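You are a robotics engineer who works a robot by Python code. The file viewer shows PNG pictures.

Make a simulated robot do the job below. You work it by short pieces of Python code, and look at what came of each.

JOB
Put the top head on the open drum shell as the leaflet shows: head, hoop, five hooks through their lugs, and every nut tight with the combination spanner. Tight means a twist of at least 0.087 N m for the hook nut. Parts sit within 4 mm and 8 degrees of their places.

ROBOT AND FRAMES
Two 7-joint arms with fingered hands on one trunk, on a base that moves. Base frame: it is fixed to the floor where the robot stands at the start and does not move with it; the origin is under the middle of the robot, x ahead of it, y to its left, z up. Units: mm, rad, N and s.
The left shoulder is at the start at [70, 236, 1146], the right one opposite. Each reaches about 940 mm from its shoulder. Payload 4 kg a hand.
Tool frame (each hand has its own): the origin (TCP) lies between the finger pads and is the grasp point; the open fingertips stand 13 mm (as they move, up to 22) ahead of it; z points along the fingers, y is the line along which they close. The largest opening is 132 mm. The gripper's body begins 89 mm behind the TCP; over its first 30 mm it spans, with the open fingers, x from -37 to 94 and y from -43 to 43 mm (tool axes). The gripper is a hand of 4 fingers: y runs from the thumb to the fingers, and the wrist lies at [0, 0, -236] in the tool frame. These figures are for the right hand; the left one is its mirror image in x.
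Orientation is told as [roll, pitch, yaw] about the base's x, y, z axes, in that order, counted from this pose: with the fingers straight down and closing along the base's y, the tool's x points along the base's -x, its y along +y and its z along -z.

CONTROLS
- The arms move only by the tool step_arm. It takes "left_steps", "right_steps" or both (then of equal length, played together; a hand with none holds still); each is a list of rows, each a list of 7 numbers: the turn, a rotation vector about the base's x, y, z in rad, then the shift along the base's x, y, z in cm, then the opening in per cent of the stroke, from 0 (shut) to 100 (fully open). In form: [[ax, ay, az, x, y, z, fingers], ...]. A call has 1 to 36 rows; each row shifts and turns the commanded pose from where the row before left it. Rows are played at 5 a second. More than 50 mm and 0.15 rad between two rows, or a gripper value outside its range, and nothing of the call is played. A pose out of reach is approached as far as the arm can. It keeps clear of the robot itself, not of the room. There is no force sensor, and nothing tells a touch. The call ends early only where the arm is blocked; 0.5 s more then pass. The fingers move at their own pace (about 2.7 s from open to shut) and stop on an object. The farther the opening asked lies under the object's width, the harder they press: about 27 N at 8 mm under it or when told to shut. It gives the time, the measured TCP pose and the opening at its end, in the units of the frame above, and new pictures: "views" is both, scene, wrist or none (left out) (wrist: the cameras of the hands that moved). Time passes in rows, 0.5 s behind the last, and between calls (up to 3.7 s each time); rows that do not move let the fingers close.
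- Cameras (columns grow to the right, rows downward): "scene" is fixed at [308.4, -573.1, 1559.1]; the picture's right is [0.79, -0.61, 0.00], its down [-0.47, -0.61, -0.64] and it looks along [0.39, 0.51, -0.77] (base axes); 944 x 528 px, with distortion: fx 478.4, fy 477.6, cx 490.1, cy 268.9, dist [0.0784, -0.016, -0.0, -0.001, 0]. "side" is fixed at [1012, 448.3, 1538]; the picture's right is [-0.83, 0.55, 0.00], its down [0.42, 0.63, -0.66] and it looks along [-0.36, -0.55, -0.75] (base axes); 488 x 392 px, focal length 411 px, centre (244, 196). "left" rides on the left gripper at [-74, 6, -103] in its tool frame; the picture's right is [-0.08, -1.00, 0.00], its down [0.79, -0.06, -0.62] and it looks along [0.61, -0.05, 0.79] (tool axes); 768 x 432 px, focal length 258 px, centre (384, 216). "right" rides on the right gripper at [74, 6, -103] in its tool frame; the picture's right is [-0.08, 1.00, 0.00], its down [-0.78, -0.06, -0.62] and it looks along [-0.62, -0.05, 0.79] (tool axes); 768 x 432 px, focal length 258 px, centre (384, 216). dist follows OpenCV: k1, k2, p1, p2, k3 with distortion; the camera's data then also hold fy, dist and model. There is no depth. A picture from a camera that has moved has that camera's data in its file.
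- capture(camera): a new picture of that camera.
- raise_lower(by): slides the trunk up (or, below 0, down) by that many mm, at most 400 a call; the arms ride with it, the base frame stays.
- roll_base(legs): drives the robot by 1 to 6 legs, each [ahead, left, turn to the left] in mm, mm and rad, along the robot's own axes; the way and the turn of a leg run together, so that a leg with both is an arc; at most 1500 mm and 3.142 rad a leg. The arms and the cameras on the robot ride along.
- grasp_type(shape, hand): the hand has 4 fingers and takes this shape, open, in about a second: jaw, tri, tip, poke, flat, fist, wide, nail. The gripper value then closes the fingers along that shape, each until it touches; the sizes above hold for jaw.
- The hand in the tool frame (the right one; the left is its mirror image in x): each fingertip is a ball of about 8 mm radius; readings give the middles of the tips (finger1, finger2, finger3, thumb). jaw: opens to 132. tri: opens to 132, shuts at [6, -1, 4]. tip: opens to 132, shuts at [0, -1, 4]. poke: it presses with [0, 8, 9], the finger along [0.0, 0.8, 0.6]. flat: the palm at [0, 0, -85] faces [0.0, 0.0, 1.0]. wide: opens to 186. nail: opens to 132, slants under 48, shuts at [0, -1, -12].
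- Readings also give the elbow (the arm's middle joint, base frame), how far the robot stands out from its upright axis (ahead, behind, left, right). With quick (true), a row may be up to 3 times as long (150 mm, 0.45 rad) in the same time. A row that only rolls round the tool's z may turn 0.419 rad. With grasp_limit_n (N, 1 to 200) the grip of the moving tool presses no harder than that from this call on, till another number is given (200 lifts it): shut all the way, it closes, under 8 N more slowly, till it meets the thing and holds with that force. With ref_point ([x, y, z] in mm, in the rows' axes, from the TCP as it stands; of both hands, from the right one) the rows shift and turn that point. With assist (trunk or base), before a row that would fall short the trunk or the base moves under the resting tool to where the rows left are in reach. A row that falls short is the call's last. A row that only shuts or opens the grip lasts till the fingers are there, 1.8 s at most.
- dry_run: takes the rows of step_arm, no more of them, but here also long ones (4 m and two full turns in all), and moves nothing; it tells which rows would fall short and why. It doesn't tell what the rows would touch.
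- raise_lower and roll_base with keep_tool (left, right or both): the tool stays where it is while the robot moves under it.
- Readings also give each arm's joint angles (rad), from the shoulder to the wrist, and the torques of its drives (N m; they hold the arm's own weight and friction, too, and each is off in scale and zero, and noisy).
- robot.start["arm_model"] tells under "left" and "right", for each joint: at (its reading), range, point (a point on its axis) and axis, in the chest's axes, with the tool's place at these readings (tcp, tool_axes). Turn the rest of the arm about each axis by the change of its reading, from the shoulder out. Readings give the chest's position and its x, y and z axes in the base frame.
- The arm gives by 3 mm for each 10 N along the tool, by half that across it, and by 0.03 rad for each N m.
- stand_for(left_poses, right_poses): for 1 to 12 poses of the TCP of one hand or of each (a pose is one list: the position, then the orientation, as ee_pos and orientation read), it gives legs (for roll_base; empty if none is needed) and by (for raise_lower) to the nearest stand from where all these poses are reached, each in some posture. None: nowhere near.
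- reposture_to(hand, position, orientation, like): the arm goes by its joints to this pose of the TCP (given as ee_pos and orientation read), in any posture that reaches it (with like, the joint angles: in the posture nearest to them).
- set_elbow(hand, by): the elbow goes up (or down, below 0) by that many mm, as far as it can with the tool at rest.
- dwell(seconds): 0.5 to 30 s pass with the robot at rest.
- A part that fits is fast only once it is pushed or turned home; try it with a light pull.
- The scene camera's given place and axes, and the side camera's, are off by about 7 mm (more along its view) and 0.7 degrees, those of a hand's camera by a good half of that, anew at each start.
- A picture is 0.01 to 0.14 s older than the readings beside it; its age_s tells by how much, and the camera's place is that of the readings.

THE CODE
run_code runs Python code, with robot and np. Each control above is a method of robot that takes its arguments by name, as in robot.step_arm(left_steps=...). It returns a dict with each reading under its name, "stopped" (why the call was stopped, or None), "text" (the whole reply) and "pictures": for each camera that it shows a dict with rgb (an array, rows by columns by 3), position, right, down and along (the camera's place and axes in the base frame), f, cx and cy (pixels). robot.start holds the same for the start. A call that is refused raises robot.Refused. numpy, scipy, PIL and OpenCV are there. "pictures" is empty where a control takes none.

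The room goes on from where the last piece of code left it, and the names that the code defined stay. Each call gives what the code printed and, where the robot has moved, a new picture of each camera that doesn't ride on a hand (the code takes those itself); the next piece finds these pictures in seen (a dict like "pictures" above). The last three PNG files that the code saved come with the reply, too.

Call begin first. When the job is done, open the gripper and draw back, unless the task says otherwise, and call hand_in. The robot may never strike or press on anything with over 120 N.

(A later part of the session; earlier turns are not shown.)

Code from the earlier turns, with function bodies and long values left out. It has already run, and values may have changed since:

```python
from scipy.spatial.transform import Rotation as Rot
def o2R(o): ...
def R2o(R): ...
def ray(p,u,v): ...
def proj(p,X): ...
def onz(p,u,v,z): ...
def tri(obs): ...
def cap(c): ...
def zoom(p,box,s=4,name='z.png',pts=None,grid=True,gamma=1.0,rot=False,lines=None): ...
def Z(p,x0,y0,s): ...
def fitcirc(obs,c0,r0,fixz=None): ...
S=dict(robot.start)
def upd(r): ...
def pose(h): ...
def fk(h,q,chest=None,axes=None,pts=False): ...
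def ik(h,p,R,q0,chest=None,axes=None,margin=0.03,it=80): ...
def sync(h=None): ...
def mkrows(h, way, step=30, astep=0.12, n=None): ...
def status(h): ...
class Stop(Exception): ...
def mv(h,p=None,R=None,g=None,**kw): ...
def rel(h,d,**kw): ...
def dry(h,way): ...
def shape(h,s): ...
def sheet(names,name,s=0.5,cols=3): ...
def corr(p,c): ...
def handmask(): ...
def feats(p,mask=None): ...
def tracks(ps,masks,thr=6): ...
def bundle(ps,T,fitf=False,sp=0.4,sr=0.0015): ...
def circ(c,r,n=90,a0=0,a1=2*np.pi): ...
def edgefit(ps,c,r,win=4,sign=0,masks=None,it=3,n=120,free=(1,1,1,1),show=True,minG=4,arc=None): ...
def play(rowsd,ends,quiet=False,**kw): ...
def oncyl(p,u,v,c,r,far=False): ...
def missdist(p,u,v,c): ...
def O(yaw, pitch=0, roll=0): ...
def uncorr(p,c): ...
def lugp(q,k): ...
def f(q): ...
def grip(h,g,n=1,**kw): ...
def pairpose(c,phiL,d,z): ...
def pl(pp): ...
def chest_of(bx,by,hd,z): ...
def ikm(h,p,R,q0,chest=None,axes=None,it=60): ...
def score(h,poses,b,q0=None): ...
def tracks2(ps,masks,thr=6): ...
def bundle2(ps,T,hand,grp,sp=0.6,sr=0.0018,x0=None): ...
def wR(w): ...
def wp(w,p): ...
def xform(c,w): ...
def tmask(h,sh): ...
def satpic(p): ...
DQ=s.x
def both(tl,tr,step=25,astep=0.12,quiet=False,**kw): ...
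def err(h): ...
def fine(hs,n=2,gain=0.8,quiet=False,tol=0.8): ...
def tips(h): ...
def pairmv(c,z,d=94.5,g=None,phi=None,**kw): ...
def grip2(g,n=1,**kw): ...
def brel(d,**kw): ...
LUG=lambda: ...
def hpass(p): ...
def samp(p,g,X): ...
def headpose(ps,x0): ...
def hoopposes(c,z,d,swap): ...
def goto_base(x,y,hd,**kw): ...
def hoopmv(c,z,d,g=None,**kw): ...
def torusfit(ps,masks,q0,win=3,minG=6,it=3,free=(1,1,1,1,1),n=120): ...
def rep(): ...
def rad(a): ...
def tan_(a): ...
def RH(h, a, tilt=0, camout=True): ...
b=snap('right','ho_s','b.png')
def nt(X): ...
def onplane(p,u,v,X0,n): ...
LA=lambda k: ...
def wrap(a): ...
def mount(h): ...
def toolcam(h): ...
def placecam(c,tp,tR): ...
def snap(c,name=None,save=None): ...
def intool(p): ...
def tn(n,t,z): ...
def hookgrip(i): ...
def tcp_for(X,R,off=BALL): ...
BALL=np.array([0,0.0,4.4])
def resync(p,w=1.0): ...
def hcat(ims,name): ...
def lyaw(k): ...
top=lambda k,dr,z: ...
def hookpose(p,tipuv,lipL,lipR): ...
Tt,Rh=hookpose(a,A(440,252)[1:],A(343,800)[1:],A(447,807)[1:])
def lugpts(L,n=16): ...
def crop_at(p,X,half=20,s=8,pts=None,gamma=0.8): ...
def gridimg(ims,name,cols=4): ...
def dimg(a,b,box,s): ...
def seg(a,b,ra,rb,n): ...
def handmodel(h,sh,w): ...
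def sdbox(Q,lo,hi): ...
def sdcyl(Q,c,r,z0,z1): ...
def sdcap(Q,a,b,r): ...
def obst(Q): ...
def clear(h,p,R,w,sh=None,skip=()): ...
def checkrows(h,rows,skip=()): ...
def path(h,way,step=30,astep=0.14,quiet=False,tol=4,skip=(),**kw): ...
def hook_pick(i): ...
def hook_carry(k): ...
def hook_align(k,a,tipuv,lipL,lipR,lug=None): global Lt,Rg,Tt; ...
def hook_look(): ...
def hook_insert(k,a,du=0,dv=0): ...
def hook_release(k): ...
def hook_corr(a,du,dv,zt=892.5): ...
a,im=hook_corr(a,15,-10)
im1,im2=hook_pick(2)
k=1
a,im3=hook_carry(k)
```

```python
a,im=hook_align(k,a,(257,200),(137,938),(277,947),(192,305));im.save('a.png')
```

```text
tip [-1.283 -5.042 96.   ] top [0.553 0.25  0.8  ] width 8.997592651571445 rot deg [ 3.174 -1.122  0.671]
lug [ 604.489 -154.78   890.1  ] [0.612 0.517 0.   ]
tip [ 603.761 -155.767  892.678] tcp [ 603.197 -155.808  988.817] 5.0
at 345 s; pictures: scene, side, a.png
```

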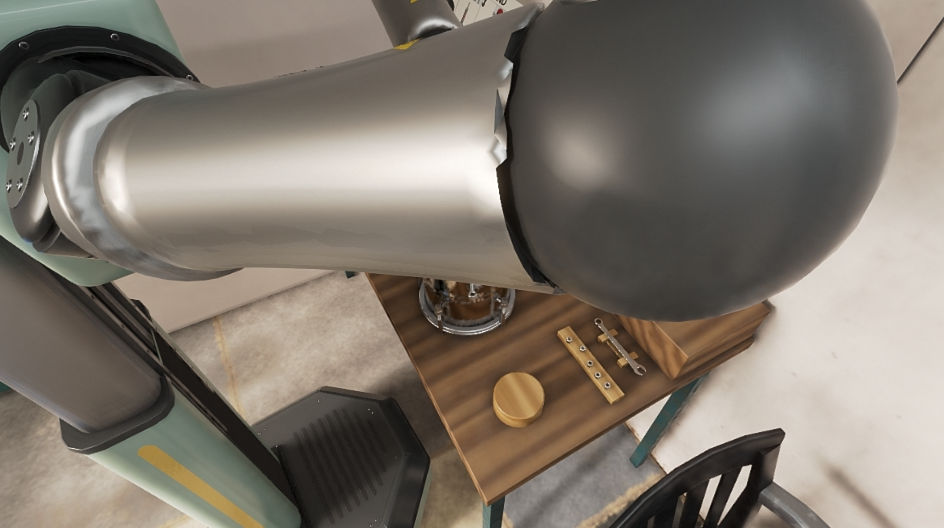

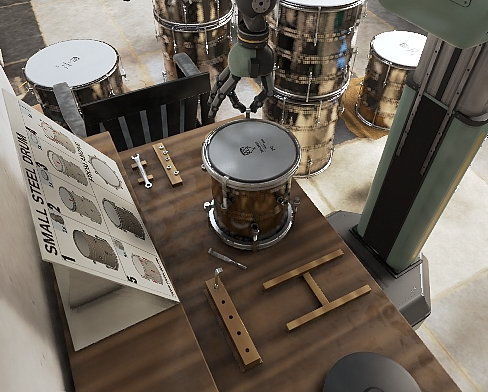

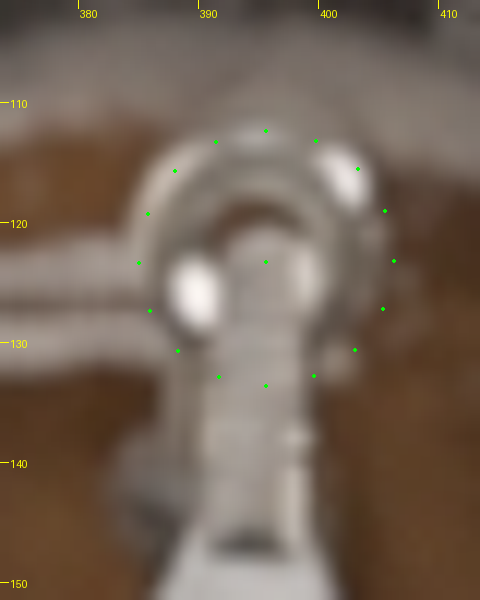

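```python
a,im1=hook_insert(k,a,-10,-5);im2,im3=hook_release(k);hcat([im1,im2,im3],'b.png')
```

```text
clr (11.5, 'thumbtip', 'flange', 3)
left p=[ 603.7 -157.1  980.1] o=[ 0.057  0.017 -2.066] w=5.0 err=[-0.4 -1.2 -1. ] aerr=[-0.003 -0.     0.002] q=[ 1.77 -0.26 -1.92  1.62 -1.18  0.12  3.  ]
[ 603.773 -156.84   884.099]
at 349 s; pictures: scene, side, b.png
```

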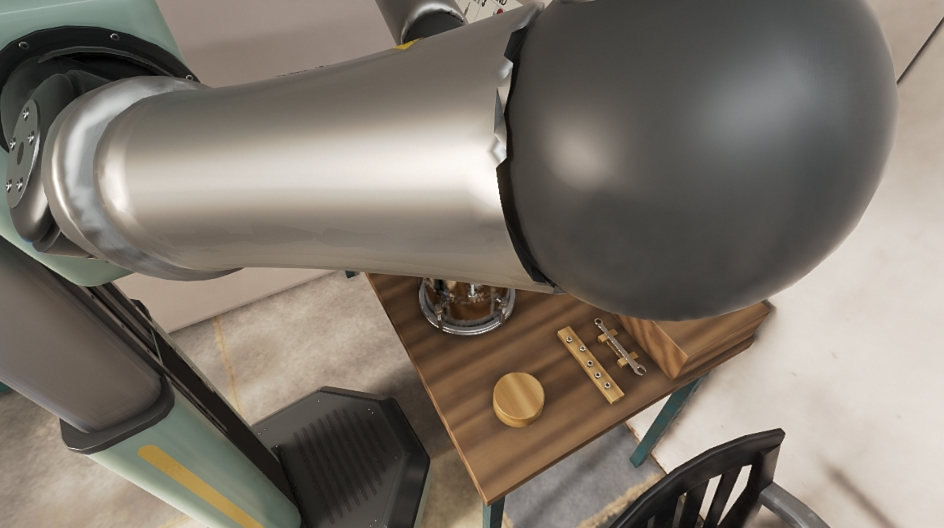

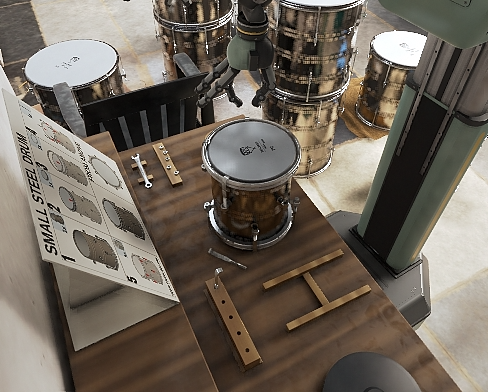

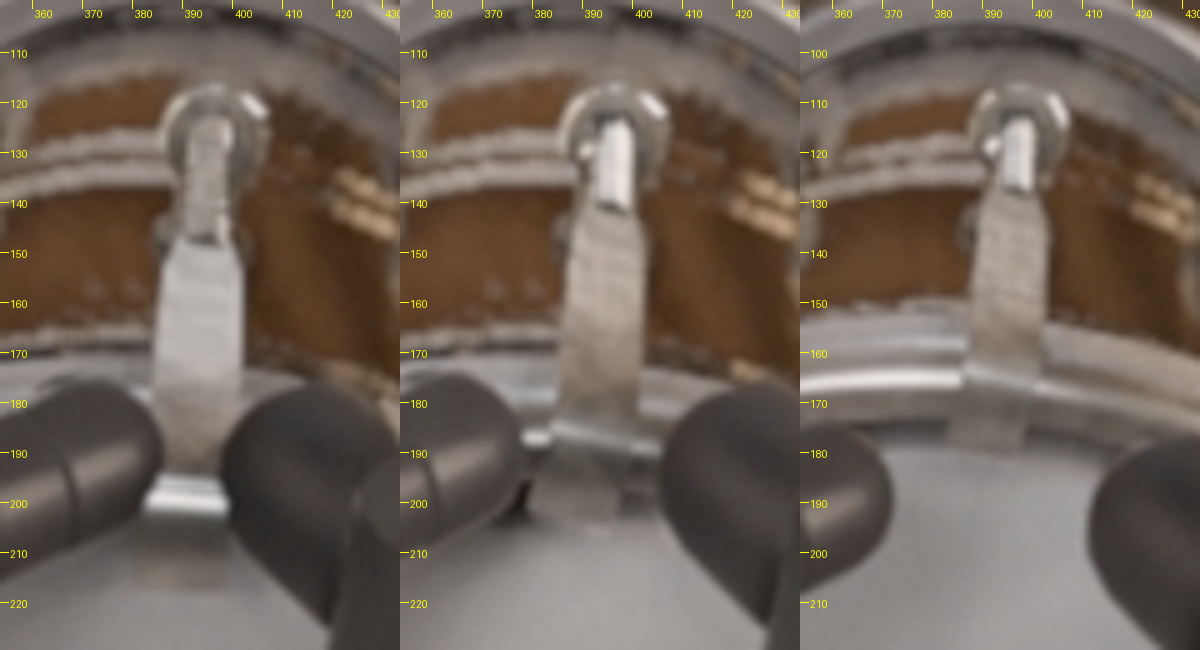

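```python
path('left',[([610,-140,1050],O(3.9)),([680,-20,1050],O(2.4)),([760,80,1050],O(0.9))],quiet=True)
im1,im2=hook_pick(1);k=0
a,im3=hook_carry(k);hcat([im3,im1],'a.png')
```

```text
w 5.7
left p=[537.6 -38.7 997.6] o=[-0.003 -0.003  2.947] w=4.7 err=[-1.2  0.7 -2.4] aerr=[0.004 0.002 0.001] q=[ 1.85  0.01 -1.91  2.13 -1.15  0.06  1.94]
at 375 s; pictures: scene, side, a.png
```

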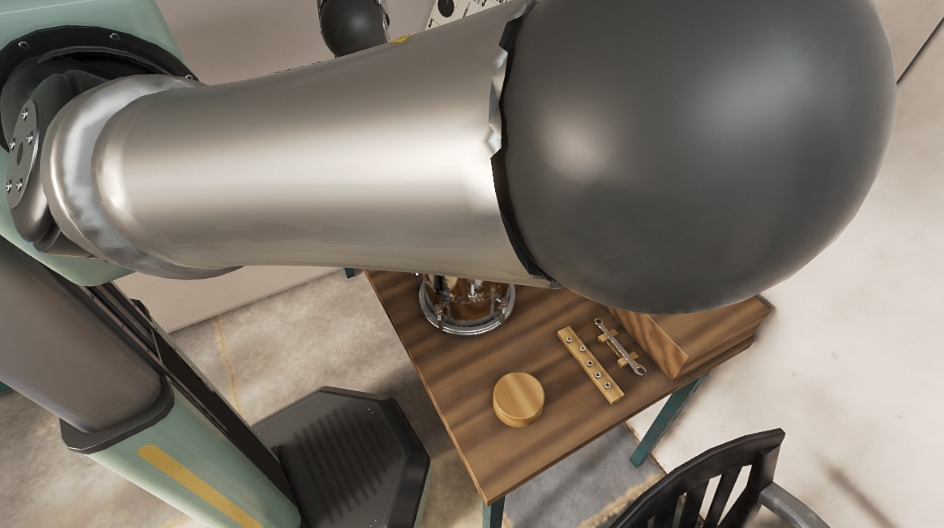

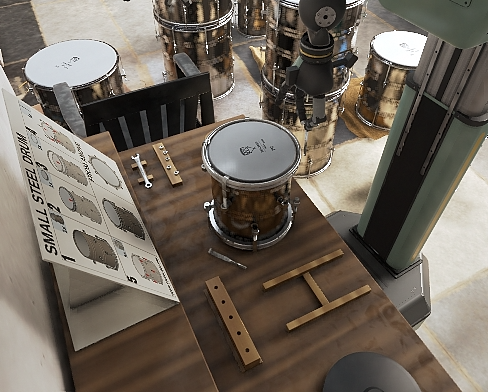

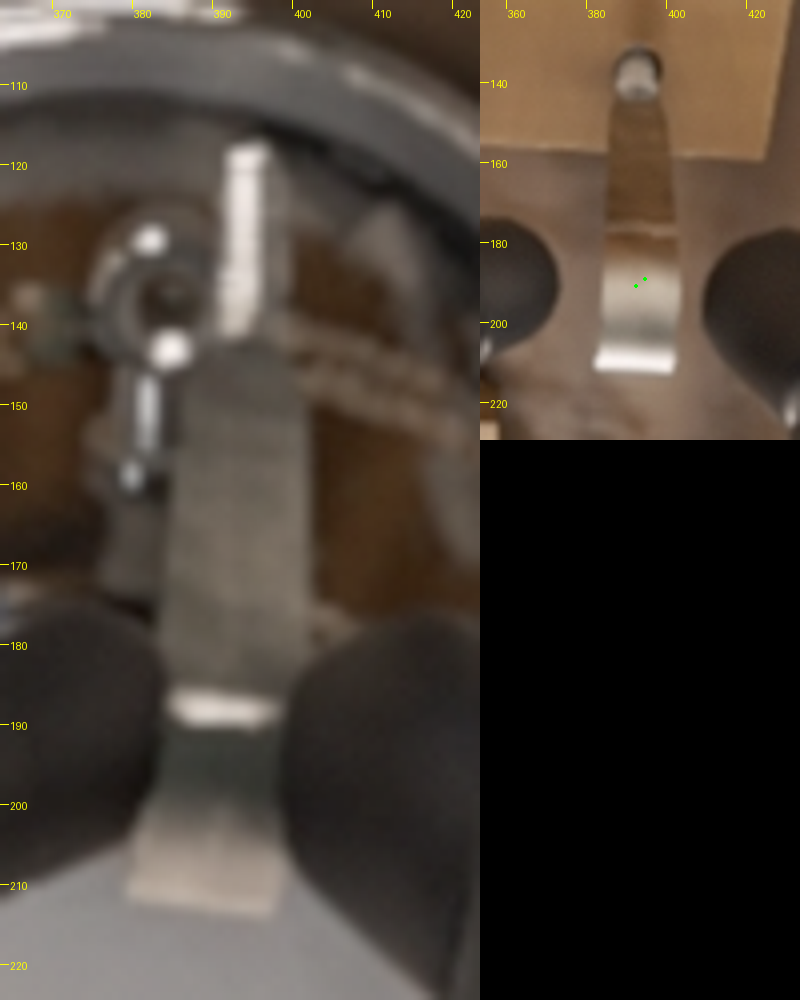

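```python
a,im=hook_align(k,a,(256,172),(127,900),(272,915),(165,315));im.save('a.png')
```

```text
tip [-3.914 -4.676 96.   ] top [-2.216  0.334  0.8  ] width 9.245542838828067 rot deg [ 2.981 -1.111  3.405]
lug [551.416 -43.175 890.1  ] [-0.11  -1.217  0.   ]
tip [551.631 -41.821 893.774] tcp [553.851 -41.604 989.942] 4.7
at 377 s; pictures: scene, side, a.png
```

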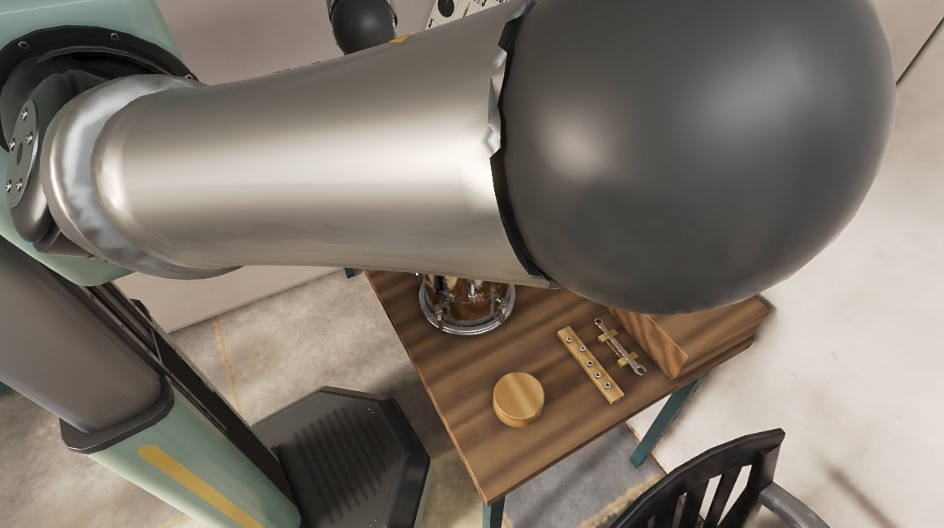

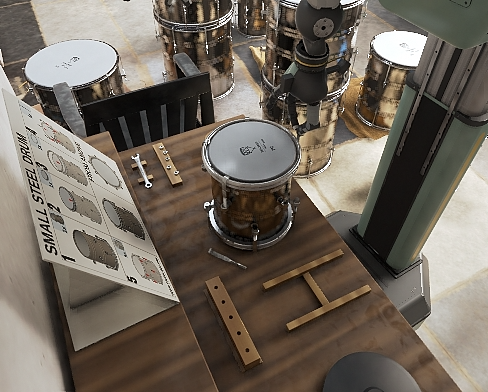

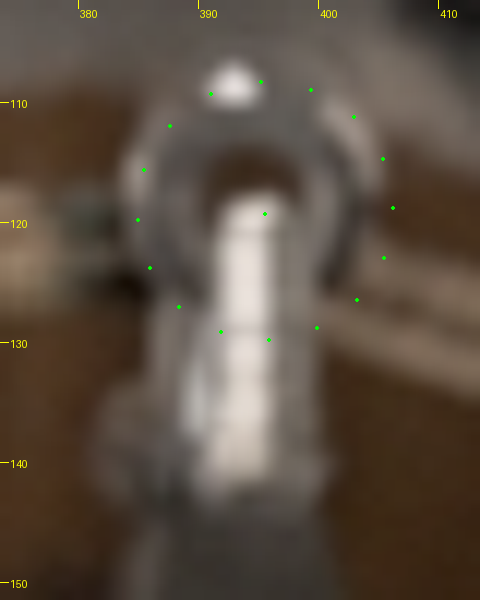

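```python
a,im=hook_corr(a,-14,-14,893.0);im.save('a.png')
```

```text
tip [549.635 -43.359 893.221] tcp [551.784 -43.082 989.39 ] 4.7
at 378 s; pictures: scene, side, a.png
```

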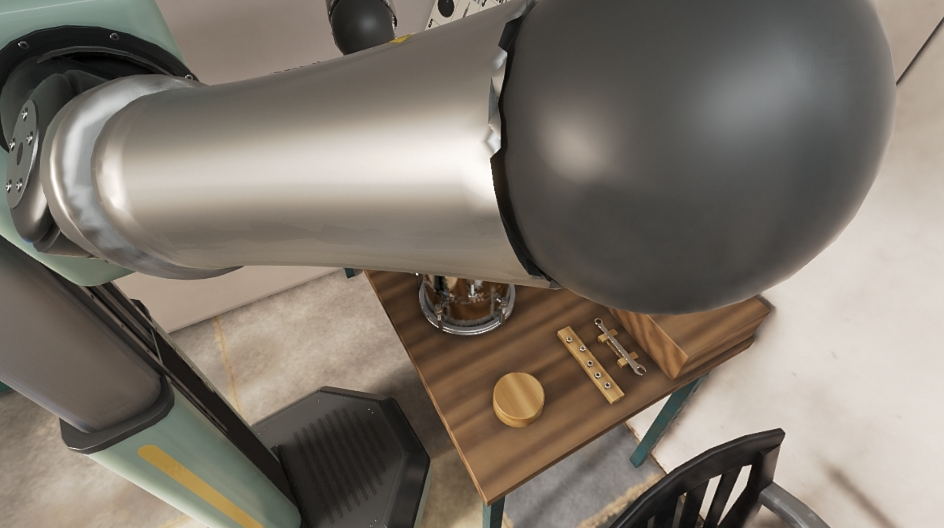

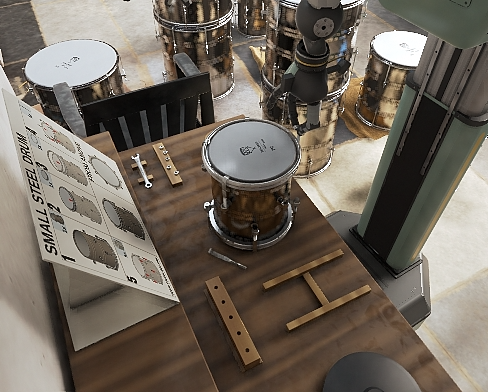

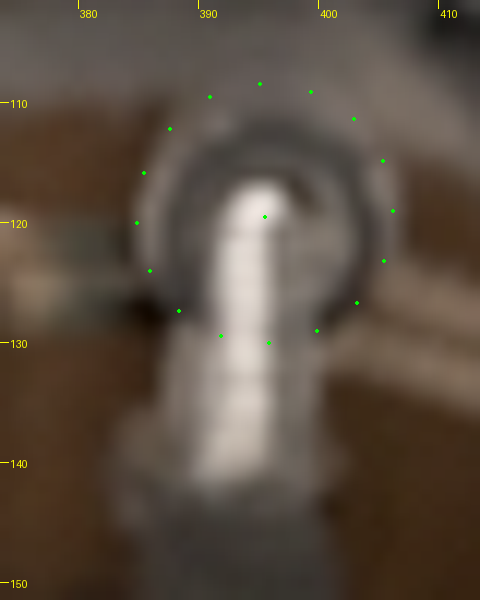

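```python
a['tp']=a['tp']-[0,0,0.7]
a,im1=hook_insert(k,a,2,8);im2,im3=hook_release(k);hcat([im1,im2,im3],'b.png')
```

```text
clr (10.5, 'thumbtip', 'flange', 3)
left p=[552.2 -44.7 980.6] o=[0.054 0.019 3.006] w=4.7 err=[-1.1 -1.5  0.1] aerr=[-0.002 -0.001  0.   ] q=[ 1.81  0.04 -1.95  2.1  -1.09 -0.02  1.93]
[549.942 -44.555 884.397]
at 383 s; pictures: scene, side, b.png
```

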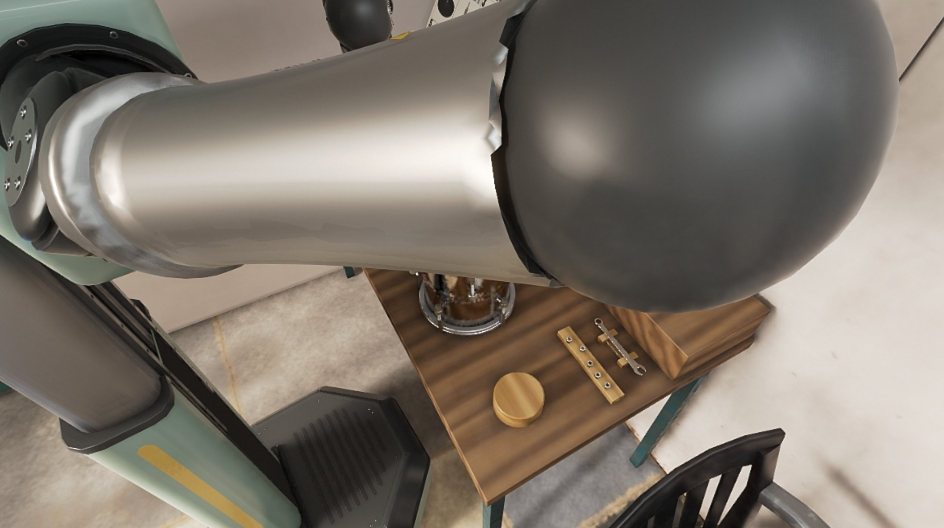

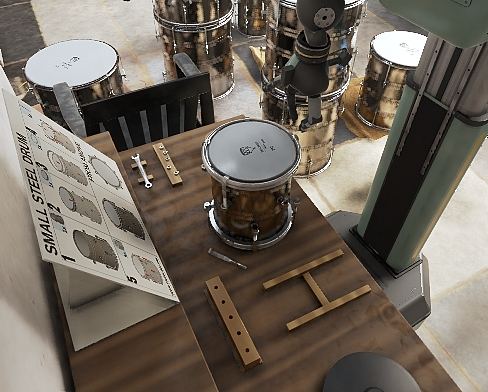

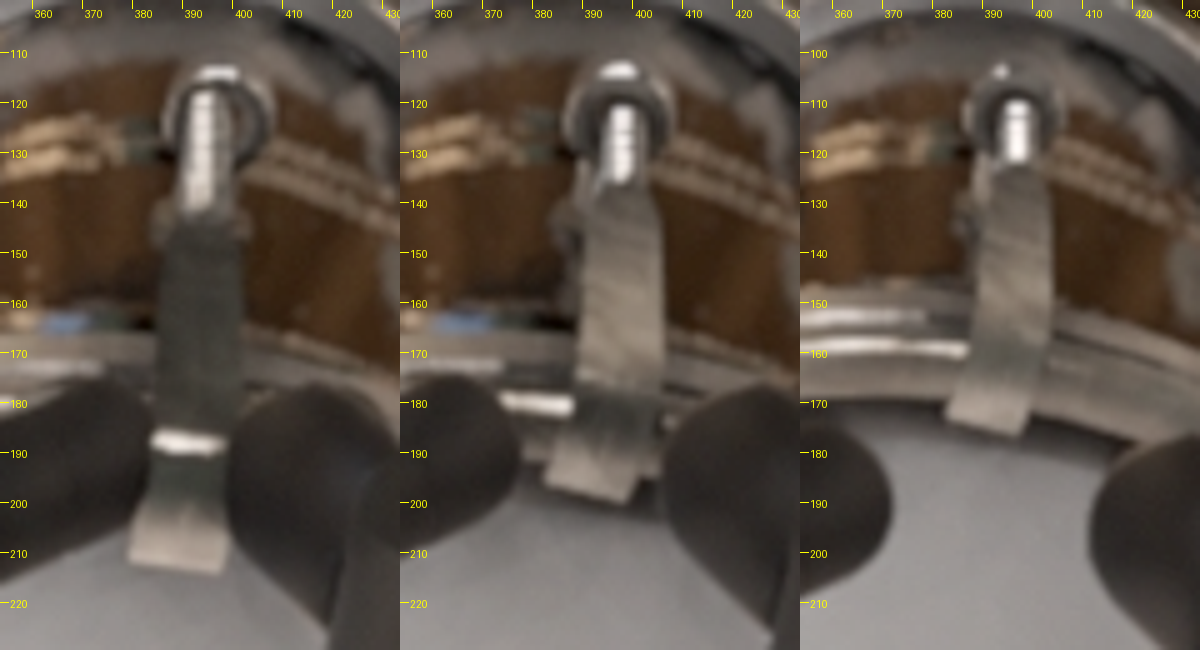

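```python
def D3(a,r,z):return np.r_[DQ[:2],z]+r*rad(np.radians(a))
path('left',[([560,-30,1040],O(2.9),30),([680,60,1040],O(1.7)),(D3(33,160,1020),O(0.55)),(D3(33,160,810),O(0.55))],quiet=True);robot.dwell(seconds=0.5)
a=snap('left','f3');im1=zoom(a,(274,150,514,270),4,None,gamma=0.7)
mv('left',D3(33,170,810),RH('left',0.55,0.3));robot.dwell(seconds=0.5)
b=snap('left','f4');im2=zoom(b,(274,90,514,210),4,None,gamma=0.7)
gridimg([im1,im2],'a.png',1)
```

```text
REFUSED clearance (-21.7, 'box', 'hoop', 26)
Traceback (most recent call last):
  File "code78", line 3, in <module>
    path('left',[([560,-30,1040],O(2.9),30),([680,60,1040],O(1.7)),(D3(33,160,1020),O(0.55)),(D3(33,160,810),O(0.55))],quiet=True);robot.dwell(seconds=0.5)
    ~~~~^^^^^^^^^^^^^^^^^^^^^^^^^^^^^^^^^^^^^^^^^^^^^^^^^^^^^^^^^^^^^^^^^^^^^^^^^^^^^^^^^^^^^^^^^^^^^^^^^^^^^^^^^^^^^^^^^^^^^^^^^^
  File "code63", line 67, in path
    if c[0]<tol:print('REFUSED clearance',c);raise Stop()
                                             ^^^^^^^^^^^^
Stop
at 383 s; pictures: none, as the robot has not moved
```

```python
path('left',[([560,-30,1040],O(2.9),30),([680,60,1040],O(1.7)),(D3(33,170,1020),O(0.55)),(D3(33,170,980),RH('left',0.55,0.2)),(D3(33,165,810),None)],quiet=True);robot.dwell(seconds=0.5)
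a=snap('left','f3');im1=zoom(a,(274,100,514,220),4,None,gamma=0.7)
mv('left',D3(38,170,820),RH('left',1.0,0.25));robot.dwell(seconds=0.5)
b=snap('left','f4');im2=zoom(b,(274,70,514,220),4,None,gamma=0.7)
gridimg([im1,im2],'a.png',1)
```

```text
clr (14.2, 'box', 'hook3', 0)
left p=[788.8  41.  821.6] o=[0.    0.25  0.995] w=40.3 err=[-0.9 -1.1  1.6] aerr=[ 0.     0.    -0.005] q=[ 1.4   0.2  -2.06  1.08 -0.92  0.31 -1.14]
at 391 s; pictures: scene, side, a.png
```

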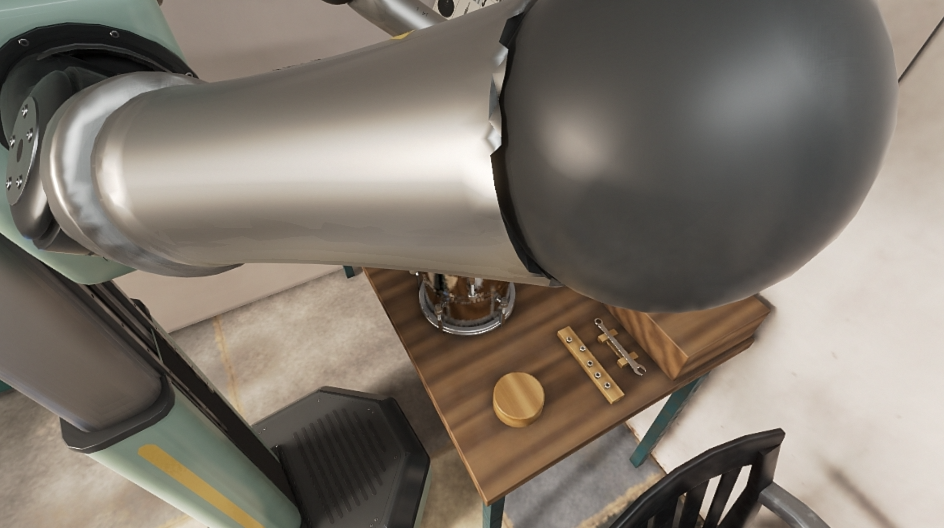

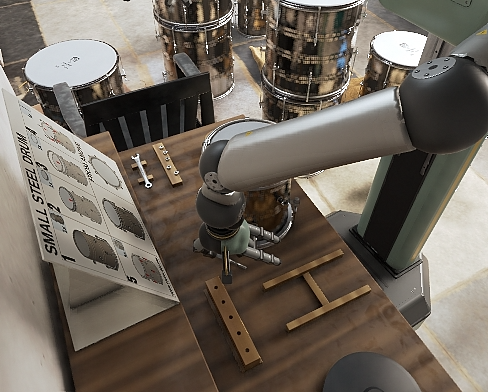

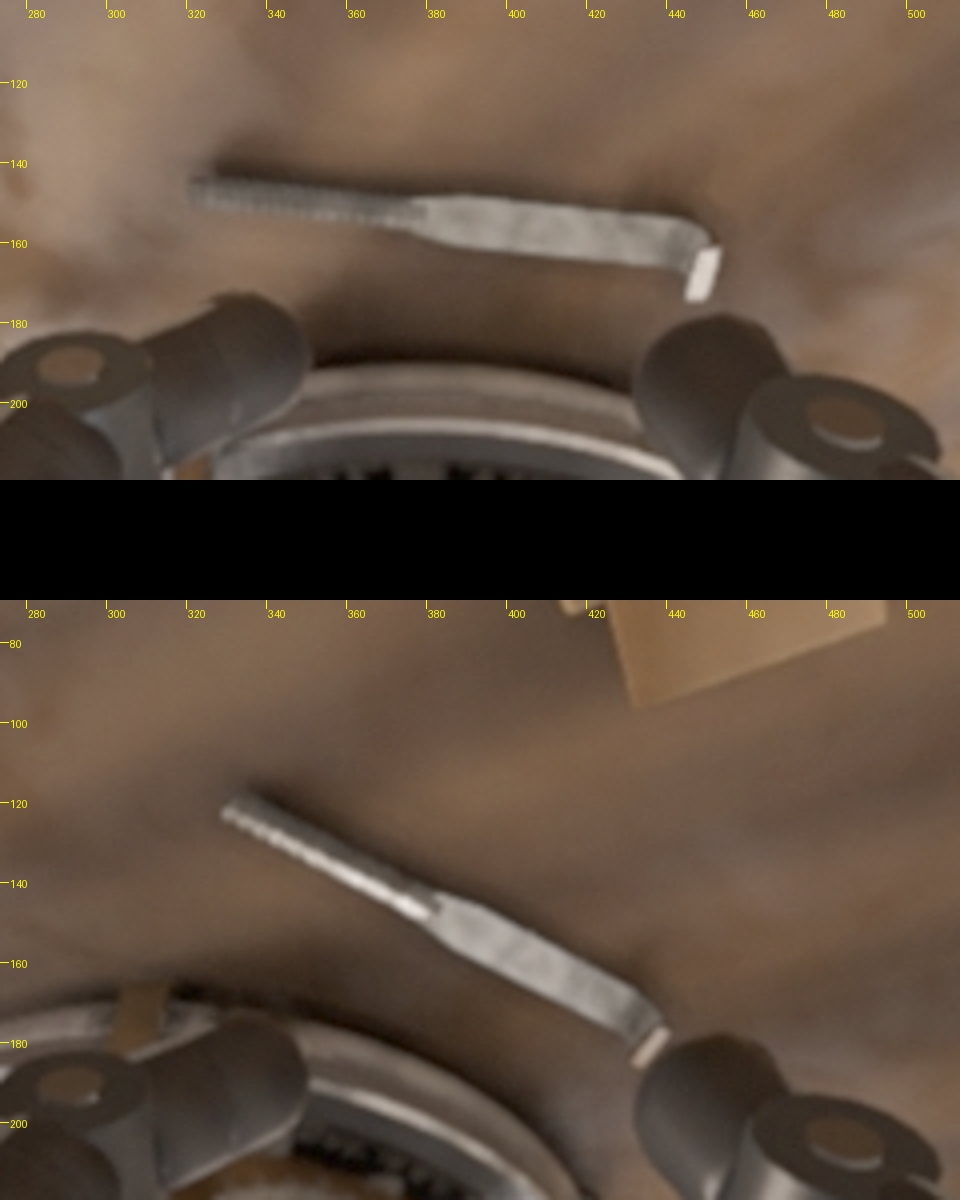

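```python
A=Z(a,274,100,4);B=Z(b,274,70,4)
FT,e1=tri([A(189,190),B(228,203)]);FC,e2=tri([A(703,274),B(650,447)]);FJ,e3=tri([A(425,213),B(436,308)]);print(FT,e1,FC,e2,FJ,e3)
FT=(onz(*A(189,190),743.2)+onz(*B(228,203),743.2))/2;FC=(onz(*A(703,274),756.5)+onz(*B(650,447),756.5))/2;print(FT,onz(*A(189,190),743.2),FC,onz(*A(703,274),756.5))
av=np.r_[(FT-FC)[:2],0];print(np.linalg.norm(av));av/=np.linalg.norm(av);az=np.arctan2(-av[1],-av[0]);print(np.degrees(az),np.hypot(*(FC[:2]-DQ[:2])))
for tl in[0,0.15,0.3,0.45]:
    for lat in[0,0.08,0.16]:
        R_=Rot.from_rotvec(-lat*rad(az)).as_matrix()@RH('left',az,tl);X=np.r_[FC[:2],750.5]-1.5*av
        print(tl,lat,(R_[:,2]@rad(0.2)).round(2),clear('left',tcp_for(X,R_),R_,17,skip=[('tip','table'),('dist','table')]),clear('left',tcp_for(X,R_),R_,6,skip=[('thumb',''),('fin','')]))
```

```text
[748.549  54.991 745.365] [array([0.1, 0.5]), array([ 0.1, -0.5])] [794.347 -23.347 756.458] [array([0. , 0.1]), array([ 0. , -0.1])] [768.598  18.292 744.313] [array([0. , 0.2]), array([ 0.1, -0.2])]
[747.19   54.311 743.2  ] [747.272  54.839 743.2  ] [794.367 -23.316 756.5  ] [794.421 -23.258 756.5  ]
90.83833673810949
-58.711146084480994 144.12454538478084
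0 0 0.0 (-8.0, 'body', 'lug3') (-8.0, 'body', 'lug3')
0 0.08 -0.08 (-7.7, 'sparetip', 'shelf') (-7.7, 'sparetip', 'shelf')
0 0.16 -0.15 (-7.8, 'sparetip', 'shelf') (-9.4, 'sparetip', 'table')
0.15 0 -0.05 (-8.3, 'sparetip', 'shelf') (-8.3, 'sparetip', 'shelf')
0.15 0.08 -0.13 (-8.7, 'sparetip', 'shelf') (-8.7, 'sparetip', 'shelf')
0.15 0.16 -0.2 (-8.7, 'sparetip', 'shelf') (-12.8, 'sparetip', 'table')
0.3 0 -0.1 (-9.2, 'sparetip', 'shelf') (-9.2, 'sparetip', 'shelf')
0.3 0.08 -0.17 (-9.8, 'cam', 'shelf') (-9.8, 'cam', 'shelf')
0.3 0.16 -0.24 (-15.3, 'cam', 'shelf') (-16.2, 'sparetip', 'table')
0.45 0 -0.15 (-12.1, 'cam', 'shelf') (-12.1, 'cam', 'shelf')
0.45 0.08 -0.22 (-16.4, 'cam', 'shelf') (-16.4, 'cam', 'shelf')
0.45 0.16 -0.28 (-20.7, 'cam', 'shelf') (-20.7, 'cam', 'shelf')
at 391 s; pictures: none, as the robot has not moved
```

```python
for tl in[0.05,0.1,0.15,0.2]:
    for lat in[0.04,0.08,0.12]:
        R_=Rot.from_rotvec(-lat*rad(az)).as_matrix()@RH('left',az,tl);X=np.r_[FC[:2],751.5]-1.5*av
        print(tl,lat,clear('left',tcp_for(X,R_),R_,19,'jaw',skip=[('','table')]),clear('left',tcp_for(X,R_),R_,19,'jaw'),min(clear('left',tcp_for(X,R_)+[0,0,dz],R_,19,'jaw',skip=[('','table')]) for dz in range(0,240,10)))
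```

```text
0.05 0.04 (0.1, 'body', 'lug3') (0.1, 'body', 'lug3') (-8.2, 'palm', 'lug3')
0.05 0.08 (3.5, 'thumbdist', 'foot') (0.7, 'fintip', 'table') (-7.3, 'thumb', 'hoop')
0.05 0.12 (4.9, 'thumbdist', 'foot') (-0.0, 'fintip', 'table') (-6.1, 'thumb', 'hoop')
0.1 0.04 (2.3, 'thumbdist', 'foot') (0.3, 'fintip', 'table') (-7.3, 'thumb', 'flange')
0.1 0.08 (3.7, 'thumbdist', 'foot') (-0.5, 'fintip', 'table') (-6.5, 'thumb', 'hoop')
0.1 0.12 (5.1, 'thumbdist', 'foot') (-1.2, 'fintip', 'table') (-5.2, 'thumb', 'hoop')
0.15 0.04 (2.5, 'thumbdist', 'foot') (-0.9, 'fintip', 'table') (-6.7, 'thumb', 'hoop')
0.15 0.08 (3.8, 'thumbdist', 'foot') (-1.6, 'fintip', 'table') (-5.6, 'thumb', 'hoop')
0.15 0.12 (2.1, 'cam', 'shelf') (-2.3, 'fintip', 'table') (-4.4, 'thumb', 'hoop')
0.2 0.04 (2.5, 'cam', 'shelf') (-2.0, 'fintip', 'table') (-6.0, 'thumb', 'hoop')
0.2 0.08 (-0.4, 'cam', 'shelf') (-2.7, 'fintip', 'table') (-4.6, 'thumb', 'hoop')
0.2 0.12 (-3.2, 'cam', 'shelf') (-3.4, 'fintip', 'table') (-3.5, 'thumb', 'hoop')
at 391 s; pictures: none, as the robot has not moved
```

```python
path('left',[(D3(38,175,900),None),(D3(30,185,1010),O(0.6))],quiet=True)
shape('left','jaw');grip('left',16,4)
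RP=Rot.from_rotvec(-0.07*rad(az)).as_matrix()@RH('left',az,0.08);XP=np.r_[FC[:2],752]-1.5*av;GP=tcp_for(XP,RP);outw=rad(az+np.pi/2)
sk=[('tip','table'),('dist','table')]
path('left',[(GP+[0,0,260]+18*outw,RP),(GP+[0,0,60]+18*outw,None),(GP+[0,0,24]+3*outw,None)],tol=2,step=20);robot.dwell(seconds=0.5)
a=snap('left','f5','b.png');resync(a)
zoom(a,(324,130,464,280),6,'a.png',gamma=0.7,pts=[XP,FC,FT,a['tp']+a['tR']@BALL])
```

```text
REFUSED clearance (-1.4, 'palm', 'lug3', 23)
Traceback (most recent call last):
  File "code82", line 6, in <module>
    path('left',[(GP+[0,0,260]+18*outw,RP),(GP+[0,0,60]+18*outw,None),(GP+[0,0,24]+3*outw,None)],tol=2,step=20);robot.dwell(seconds=0.5)
    ~~~~^^^^^^^^^^^^^^^^^^^^^^^^^^^^^^^^^^^^^^^^^^^^^^^^^^^^^^^^^^^^^^^^^^^^^^^^^^^^^^^^^^^^^^^^^^^^^^^^^^^^^^^
  File "code63", line 67, in path
    if c[0]<tol:print('REFUSED clearance',c);raise Stop()
                                             ^^^^^^^^^^^^
Stop
at 397 s; pictures: scene, side
```

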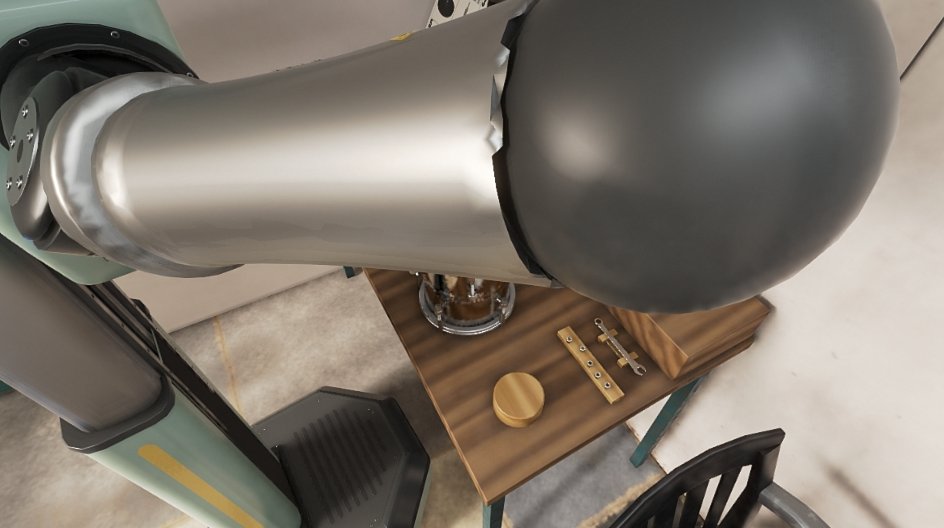

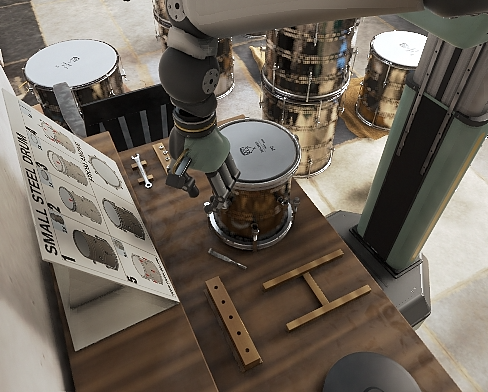

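```python
RP=Rot.from_rotvec(-0.11*rad(az)).as_matrix()@RH('left',az,0.07);XP=np.r_[FC[:2],752.2]-1.5*av;GP=tcp_for(XP,RP)
for dz in[0,5,10,15,20,30,50]:print(dz,[clear('left',GP+[0,0,dz]+o*outw,RP,21,skip=sk) for o in(0,4,14)])
path('left',[(GP+[0,0,260]+18*outw,RP),(GP+[0,0,40]+14*outw,None),(GP+[0,0,18]+3*outw,None)],tol=2,step=20);robot.dwell(seconds=0.5)
a=snap('left','f5');resync(a)
zoom(a,(324,130,464,280),6,'a.png',gamma=0.7,pts=[XP,FC,FT,a['tp']+a['tR']@BALL])
```

```text
0 [(4.7, 'thumbdist', 'foot'), (7.5, 'thumbdist', 'foot'), (5.5, 'cam', 'shelf')]
5 [(5.1, 'palm', 'hook3'), (7.9, 'palm', 'lug3'), (10.0, 'cam', 'shelf')]
10 [(2.2, 'palm', 'lug3'), (5.1, 'palm', 'lug3'), (13.3, 'palm', 'lug3')]
15 [(-0.1, 'palm', 'lug3'), (3.1, 'palm', 'lug3'), (11.9, 'palm', 'lug3')]
20 [(-1.0, 'palm', 'lug3'), (2.4, 'palm', 'lug3'), (11.4, 'palm', 'lug3')]
30 [(-1.0, 'palm', 'lug3'), (2.4, 'palm', 'lug3'), (11.4, 'palm', 'lug3')]
50 [(4.2, 'palm', 'hook3'), (7.6, 'palm', 'hook3'), (16.6, 'palm', 'hook3')]
REFUSED clearance (1.7, 'palm', 'lug3', 25)
Traceback (most recent call last):
  File "code83", line 4, in <module>
    path('left',[(GP+[0,0,260]+18*outw,RP),(GP+[0,0,40]+14*outw,None),(GP+[0,0,18]+3*outw,None)],tol=2,step=20);robot.dwell(seconds=0.5)
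    ~~~~^^^^^^^^^^^^^^^^^^^^^^^^^^^^^^^^^^^^^^^^^^^^^^^^^^^^^^^^^^^^^^^^^^^^^^^^^^^^^^^^^^^^^^^^^^^^^^^^^^^^^^^
  File "code63", line 67, in path
    if c[0]<tol:print('REFUSED clearance',c);raise Stop()
                                             ^^^^^^^^^^^^
Stop
at 397 s; pictures: none, as the robot has not moved
```

```python
path('left',[(GP+[0,0,260]+20*outw,RP,20),(GP+[0,0,40]+16*outw,None),(GP+[0,0,18]+8*outw,None)],tol=2,step=20);robot.dwell(seconds=0.5)
a=snap('left','f5');resync(a)
zoom(a,(324,130,464,280),6,'a.png',gamma=0.7,pts=[XP,FC,FT,a['tp']+a['tR']@BALL])
```

```text
clr (6.0, 'palm', 'lug3', 25)
MSG ['left hand out of reach, approached as far as the arm can: row 26 (row 26: joint 3, 7 at its end (1 is at the shoulder); short by 12.0 mm and 0.0 rad)']
STOPPED None
left p=[802.9 -18.9 788.8] o=[-0.113  0.069 -1.031] w=27.9 err=[ -13.   -48.8 -221.2] aerr=[-0.107  0.102 -1.624] q=[ 1.29 -0.31 -2.53  0.46 -0.89  0.69 -3.02]
Traceback (most recent call last):
  File "code84", line 2, in <module>
    path('left',[(GP+[0,0,260]+20*outw,RP,20),(GP+[0,0,40]+16*outw,None),(GP+[0,0,18]+8*outw,None)],tol=2,step=20);robot.dwell(seconds=0.5)
    ~~~~^^^^^^^^^^^^^^^^^^^^^^^^^^^^^^^^^^^^^^^^^^^^^^^^^^^^^^^^^^^^^^^^^^^^^^^^^^^^^^^^^^^^^^^^^^^^^^^^^^^^^^^^^^
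  File "code63", line 69, in path
    return play({h:rows},{h:e},quiet,**kw)
  File "code12", line 11, in play
    raise Stop()
Stop
at 403 s; pictures: scene, side
```

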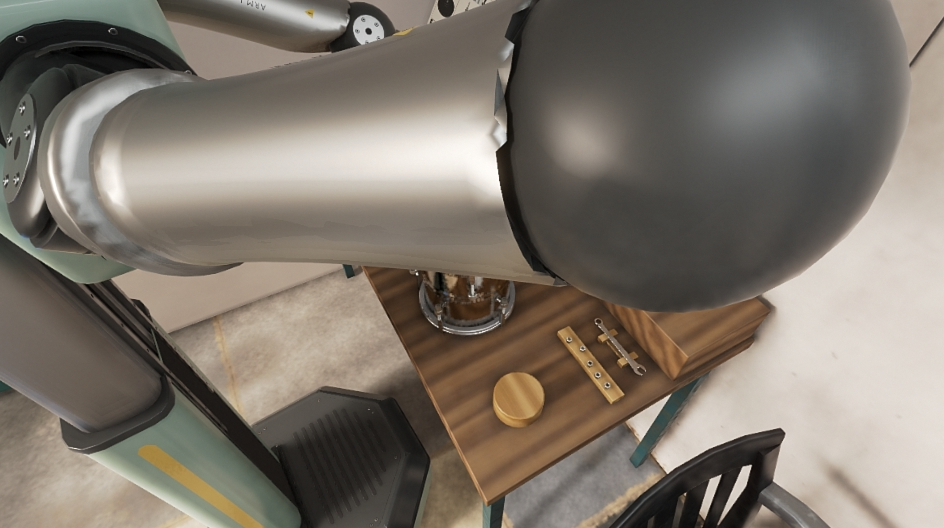

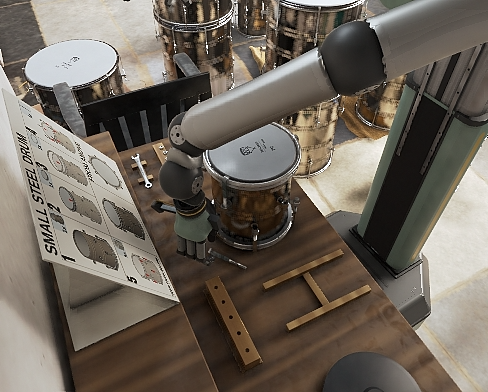

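```python
path('left',[(GP+[0,0,45]+16*outw,RP),(GP+[0,0,360]+20*outw,None)],tol=2,quiet=True)
upd(robot.raise_lower(by=-110));sync()
print(dry('left',[(GP+[0,0,40]+16*outw,RP),(GP,None)])[:250])
path('left',[(GP+[0,0,240]+20*outw,RP,20),(GP+[0,0,40]+16*outw,None),(GP+[0,0,18]+8*outw,None)],tol=2,step=20);robot.dwell(seconds=0.5)
a=snap('left','f5');resync(a)
zoom(a,(324,130,464,280),6,'a.png',gamma=0.7,pts=[XP,FC,FT,a['tp']+a['tR']@BALL])
```

```text
every row is in reach
left fingertips at the last pose, as now bent (base frame): [[826.0, -35.0, 747.0], [815.0, -15.0, 748.0], [803.0, 4.0, 750.0], [778.0, -38.0, 755.0]]
clr (6.0, 'palm', 'lug3', 13)
left p=[803.3 -22.5 774.1] o=[-0.112  0.07  -1.032] w=27.9 err=[ 0.  -2.5 -0.2] aerr=[-0.001  0.002  0.001] q=[ 1.61 -0.18 -2.4   0.92 -0.9   0.62 -2.87]
at 413 s; pictures: scene, side, a.png
```

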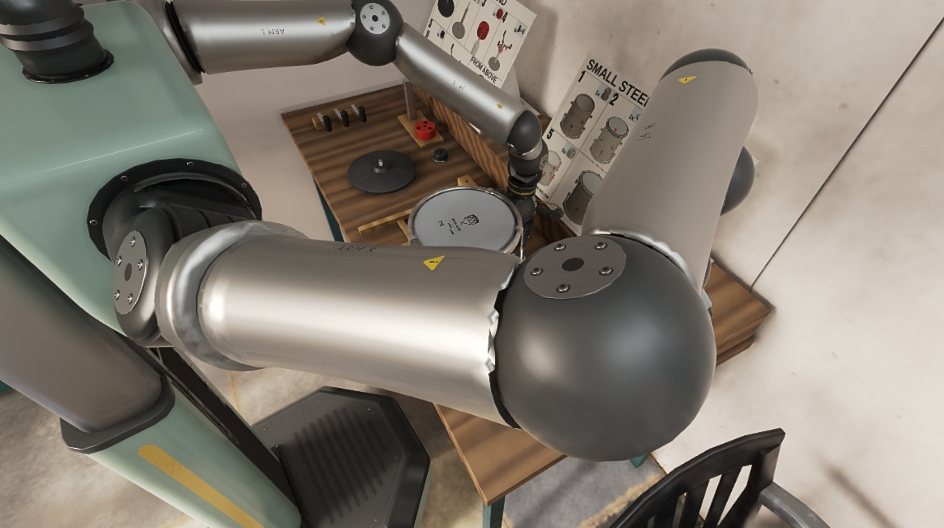

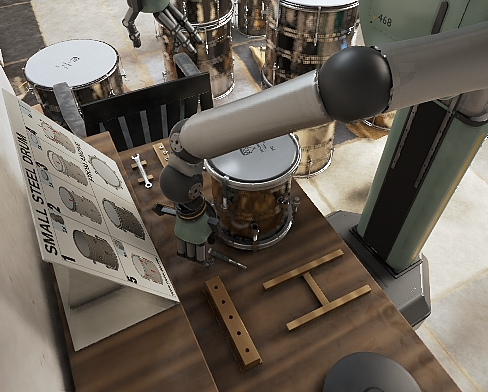

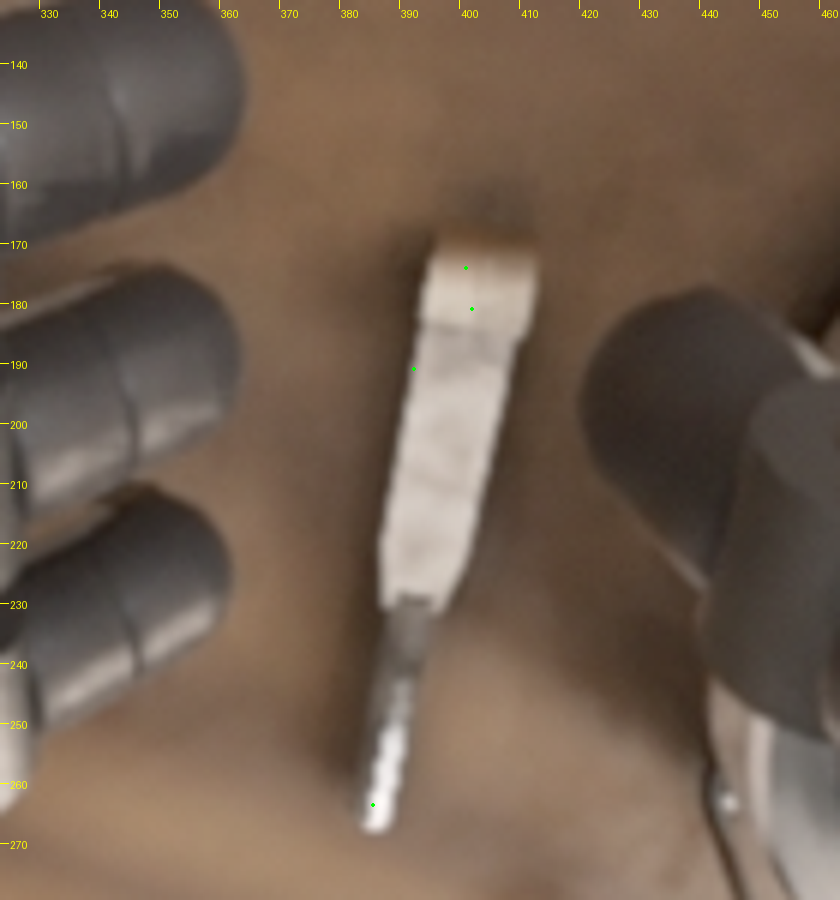

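```python
GP=tcp_for(np.r_[FC[:2],752.2]-2.5*av,RP)
path('left',[(GP+[0,0,8]+4*outw,RP),(GP+1.0*outw,None)],tol=1,step=5,skip=sk);a=snap('left');im1=zoom(a,(344,130,444,290),5,None,gamma=0.7,pts=[GP+RP@BALL,a['tp']+a['tR']@BALL])
grip('left',0,4,grasp_limit_n=6);print(S['left_grip_width'],S['left_fingertips']);a=snap('left');im2=zoom(a,(344,130,444,290),5,None,gamma=0.7)
path('left',[(GP+[0,0,8]+4*outw,RP),(GP+[0,0,20]+10*outw,None)],tol=1,step=5,skip=sk);a=snap('left');im3=zoom(a,(344,130,444,290),5,None,gamma=0.7)
hcat([im1,im2,im3],'a.png')
```

```text
clr (4.4, 'thumbdist', 'foot', 4)
left p=[800.6 -23.9 757. ] o=[-0.102  0.072 -1.029] w=28.6 err=[2.8 0.6 0.7] aerr=[ 0.006 -0.006  0.003] q=[ 1.57 -0.2  -2.42  0.89 -0.89  0.61 -2.86]
4.4 [[-22.5, 4.8, 3.5], [0.3, 8.6, 4.7], [23.1, 1.3, 4.6], [0.7, -13.3, 3.1]]
clr (6.2, 'palm', 'lug3', 2)
left p=[807. -20. 776.] o=[-0.108  0.073 -1.029] w=4.5 err=[ 1.5 -0.2 -0.3] aerr=[ 0.004 -0.     0.003] q=[ 1.61 -0.19 -2.42  0.9  -0.9   0.64 -2.87]
at 417 s; pictures: scene, side, a.png
```

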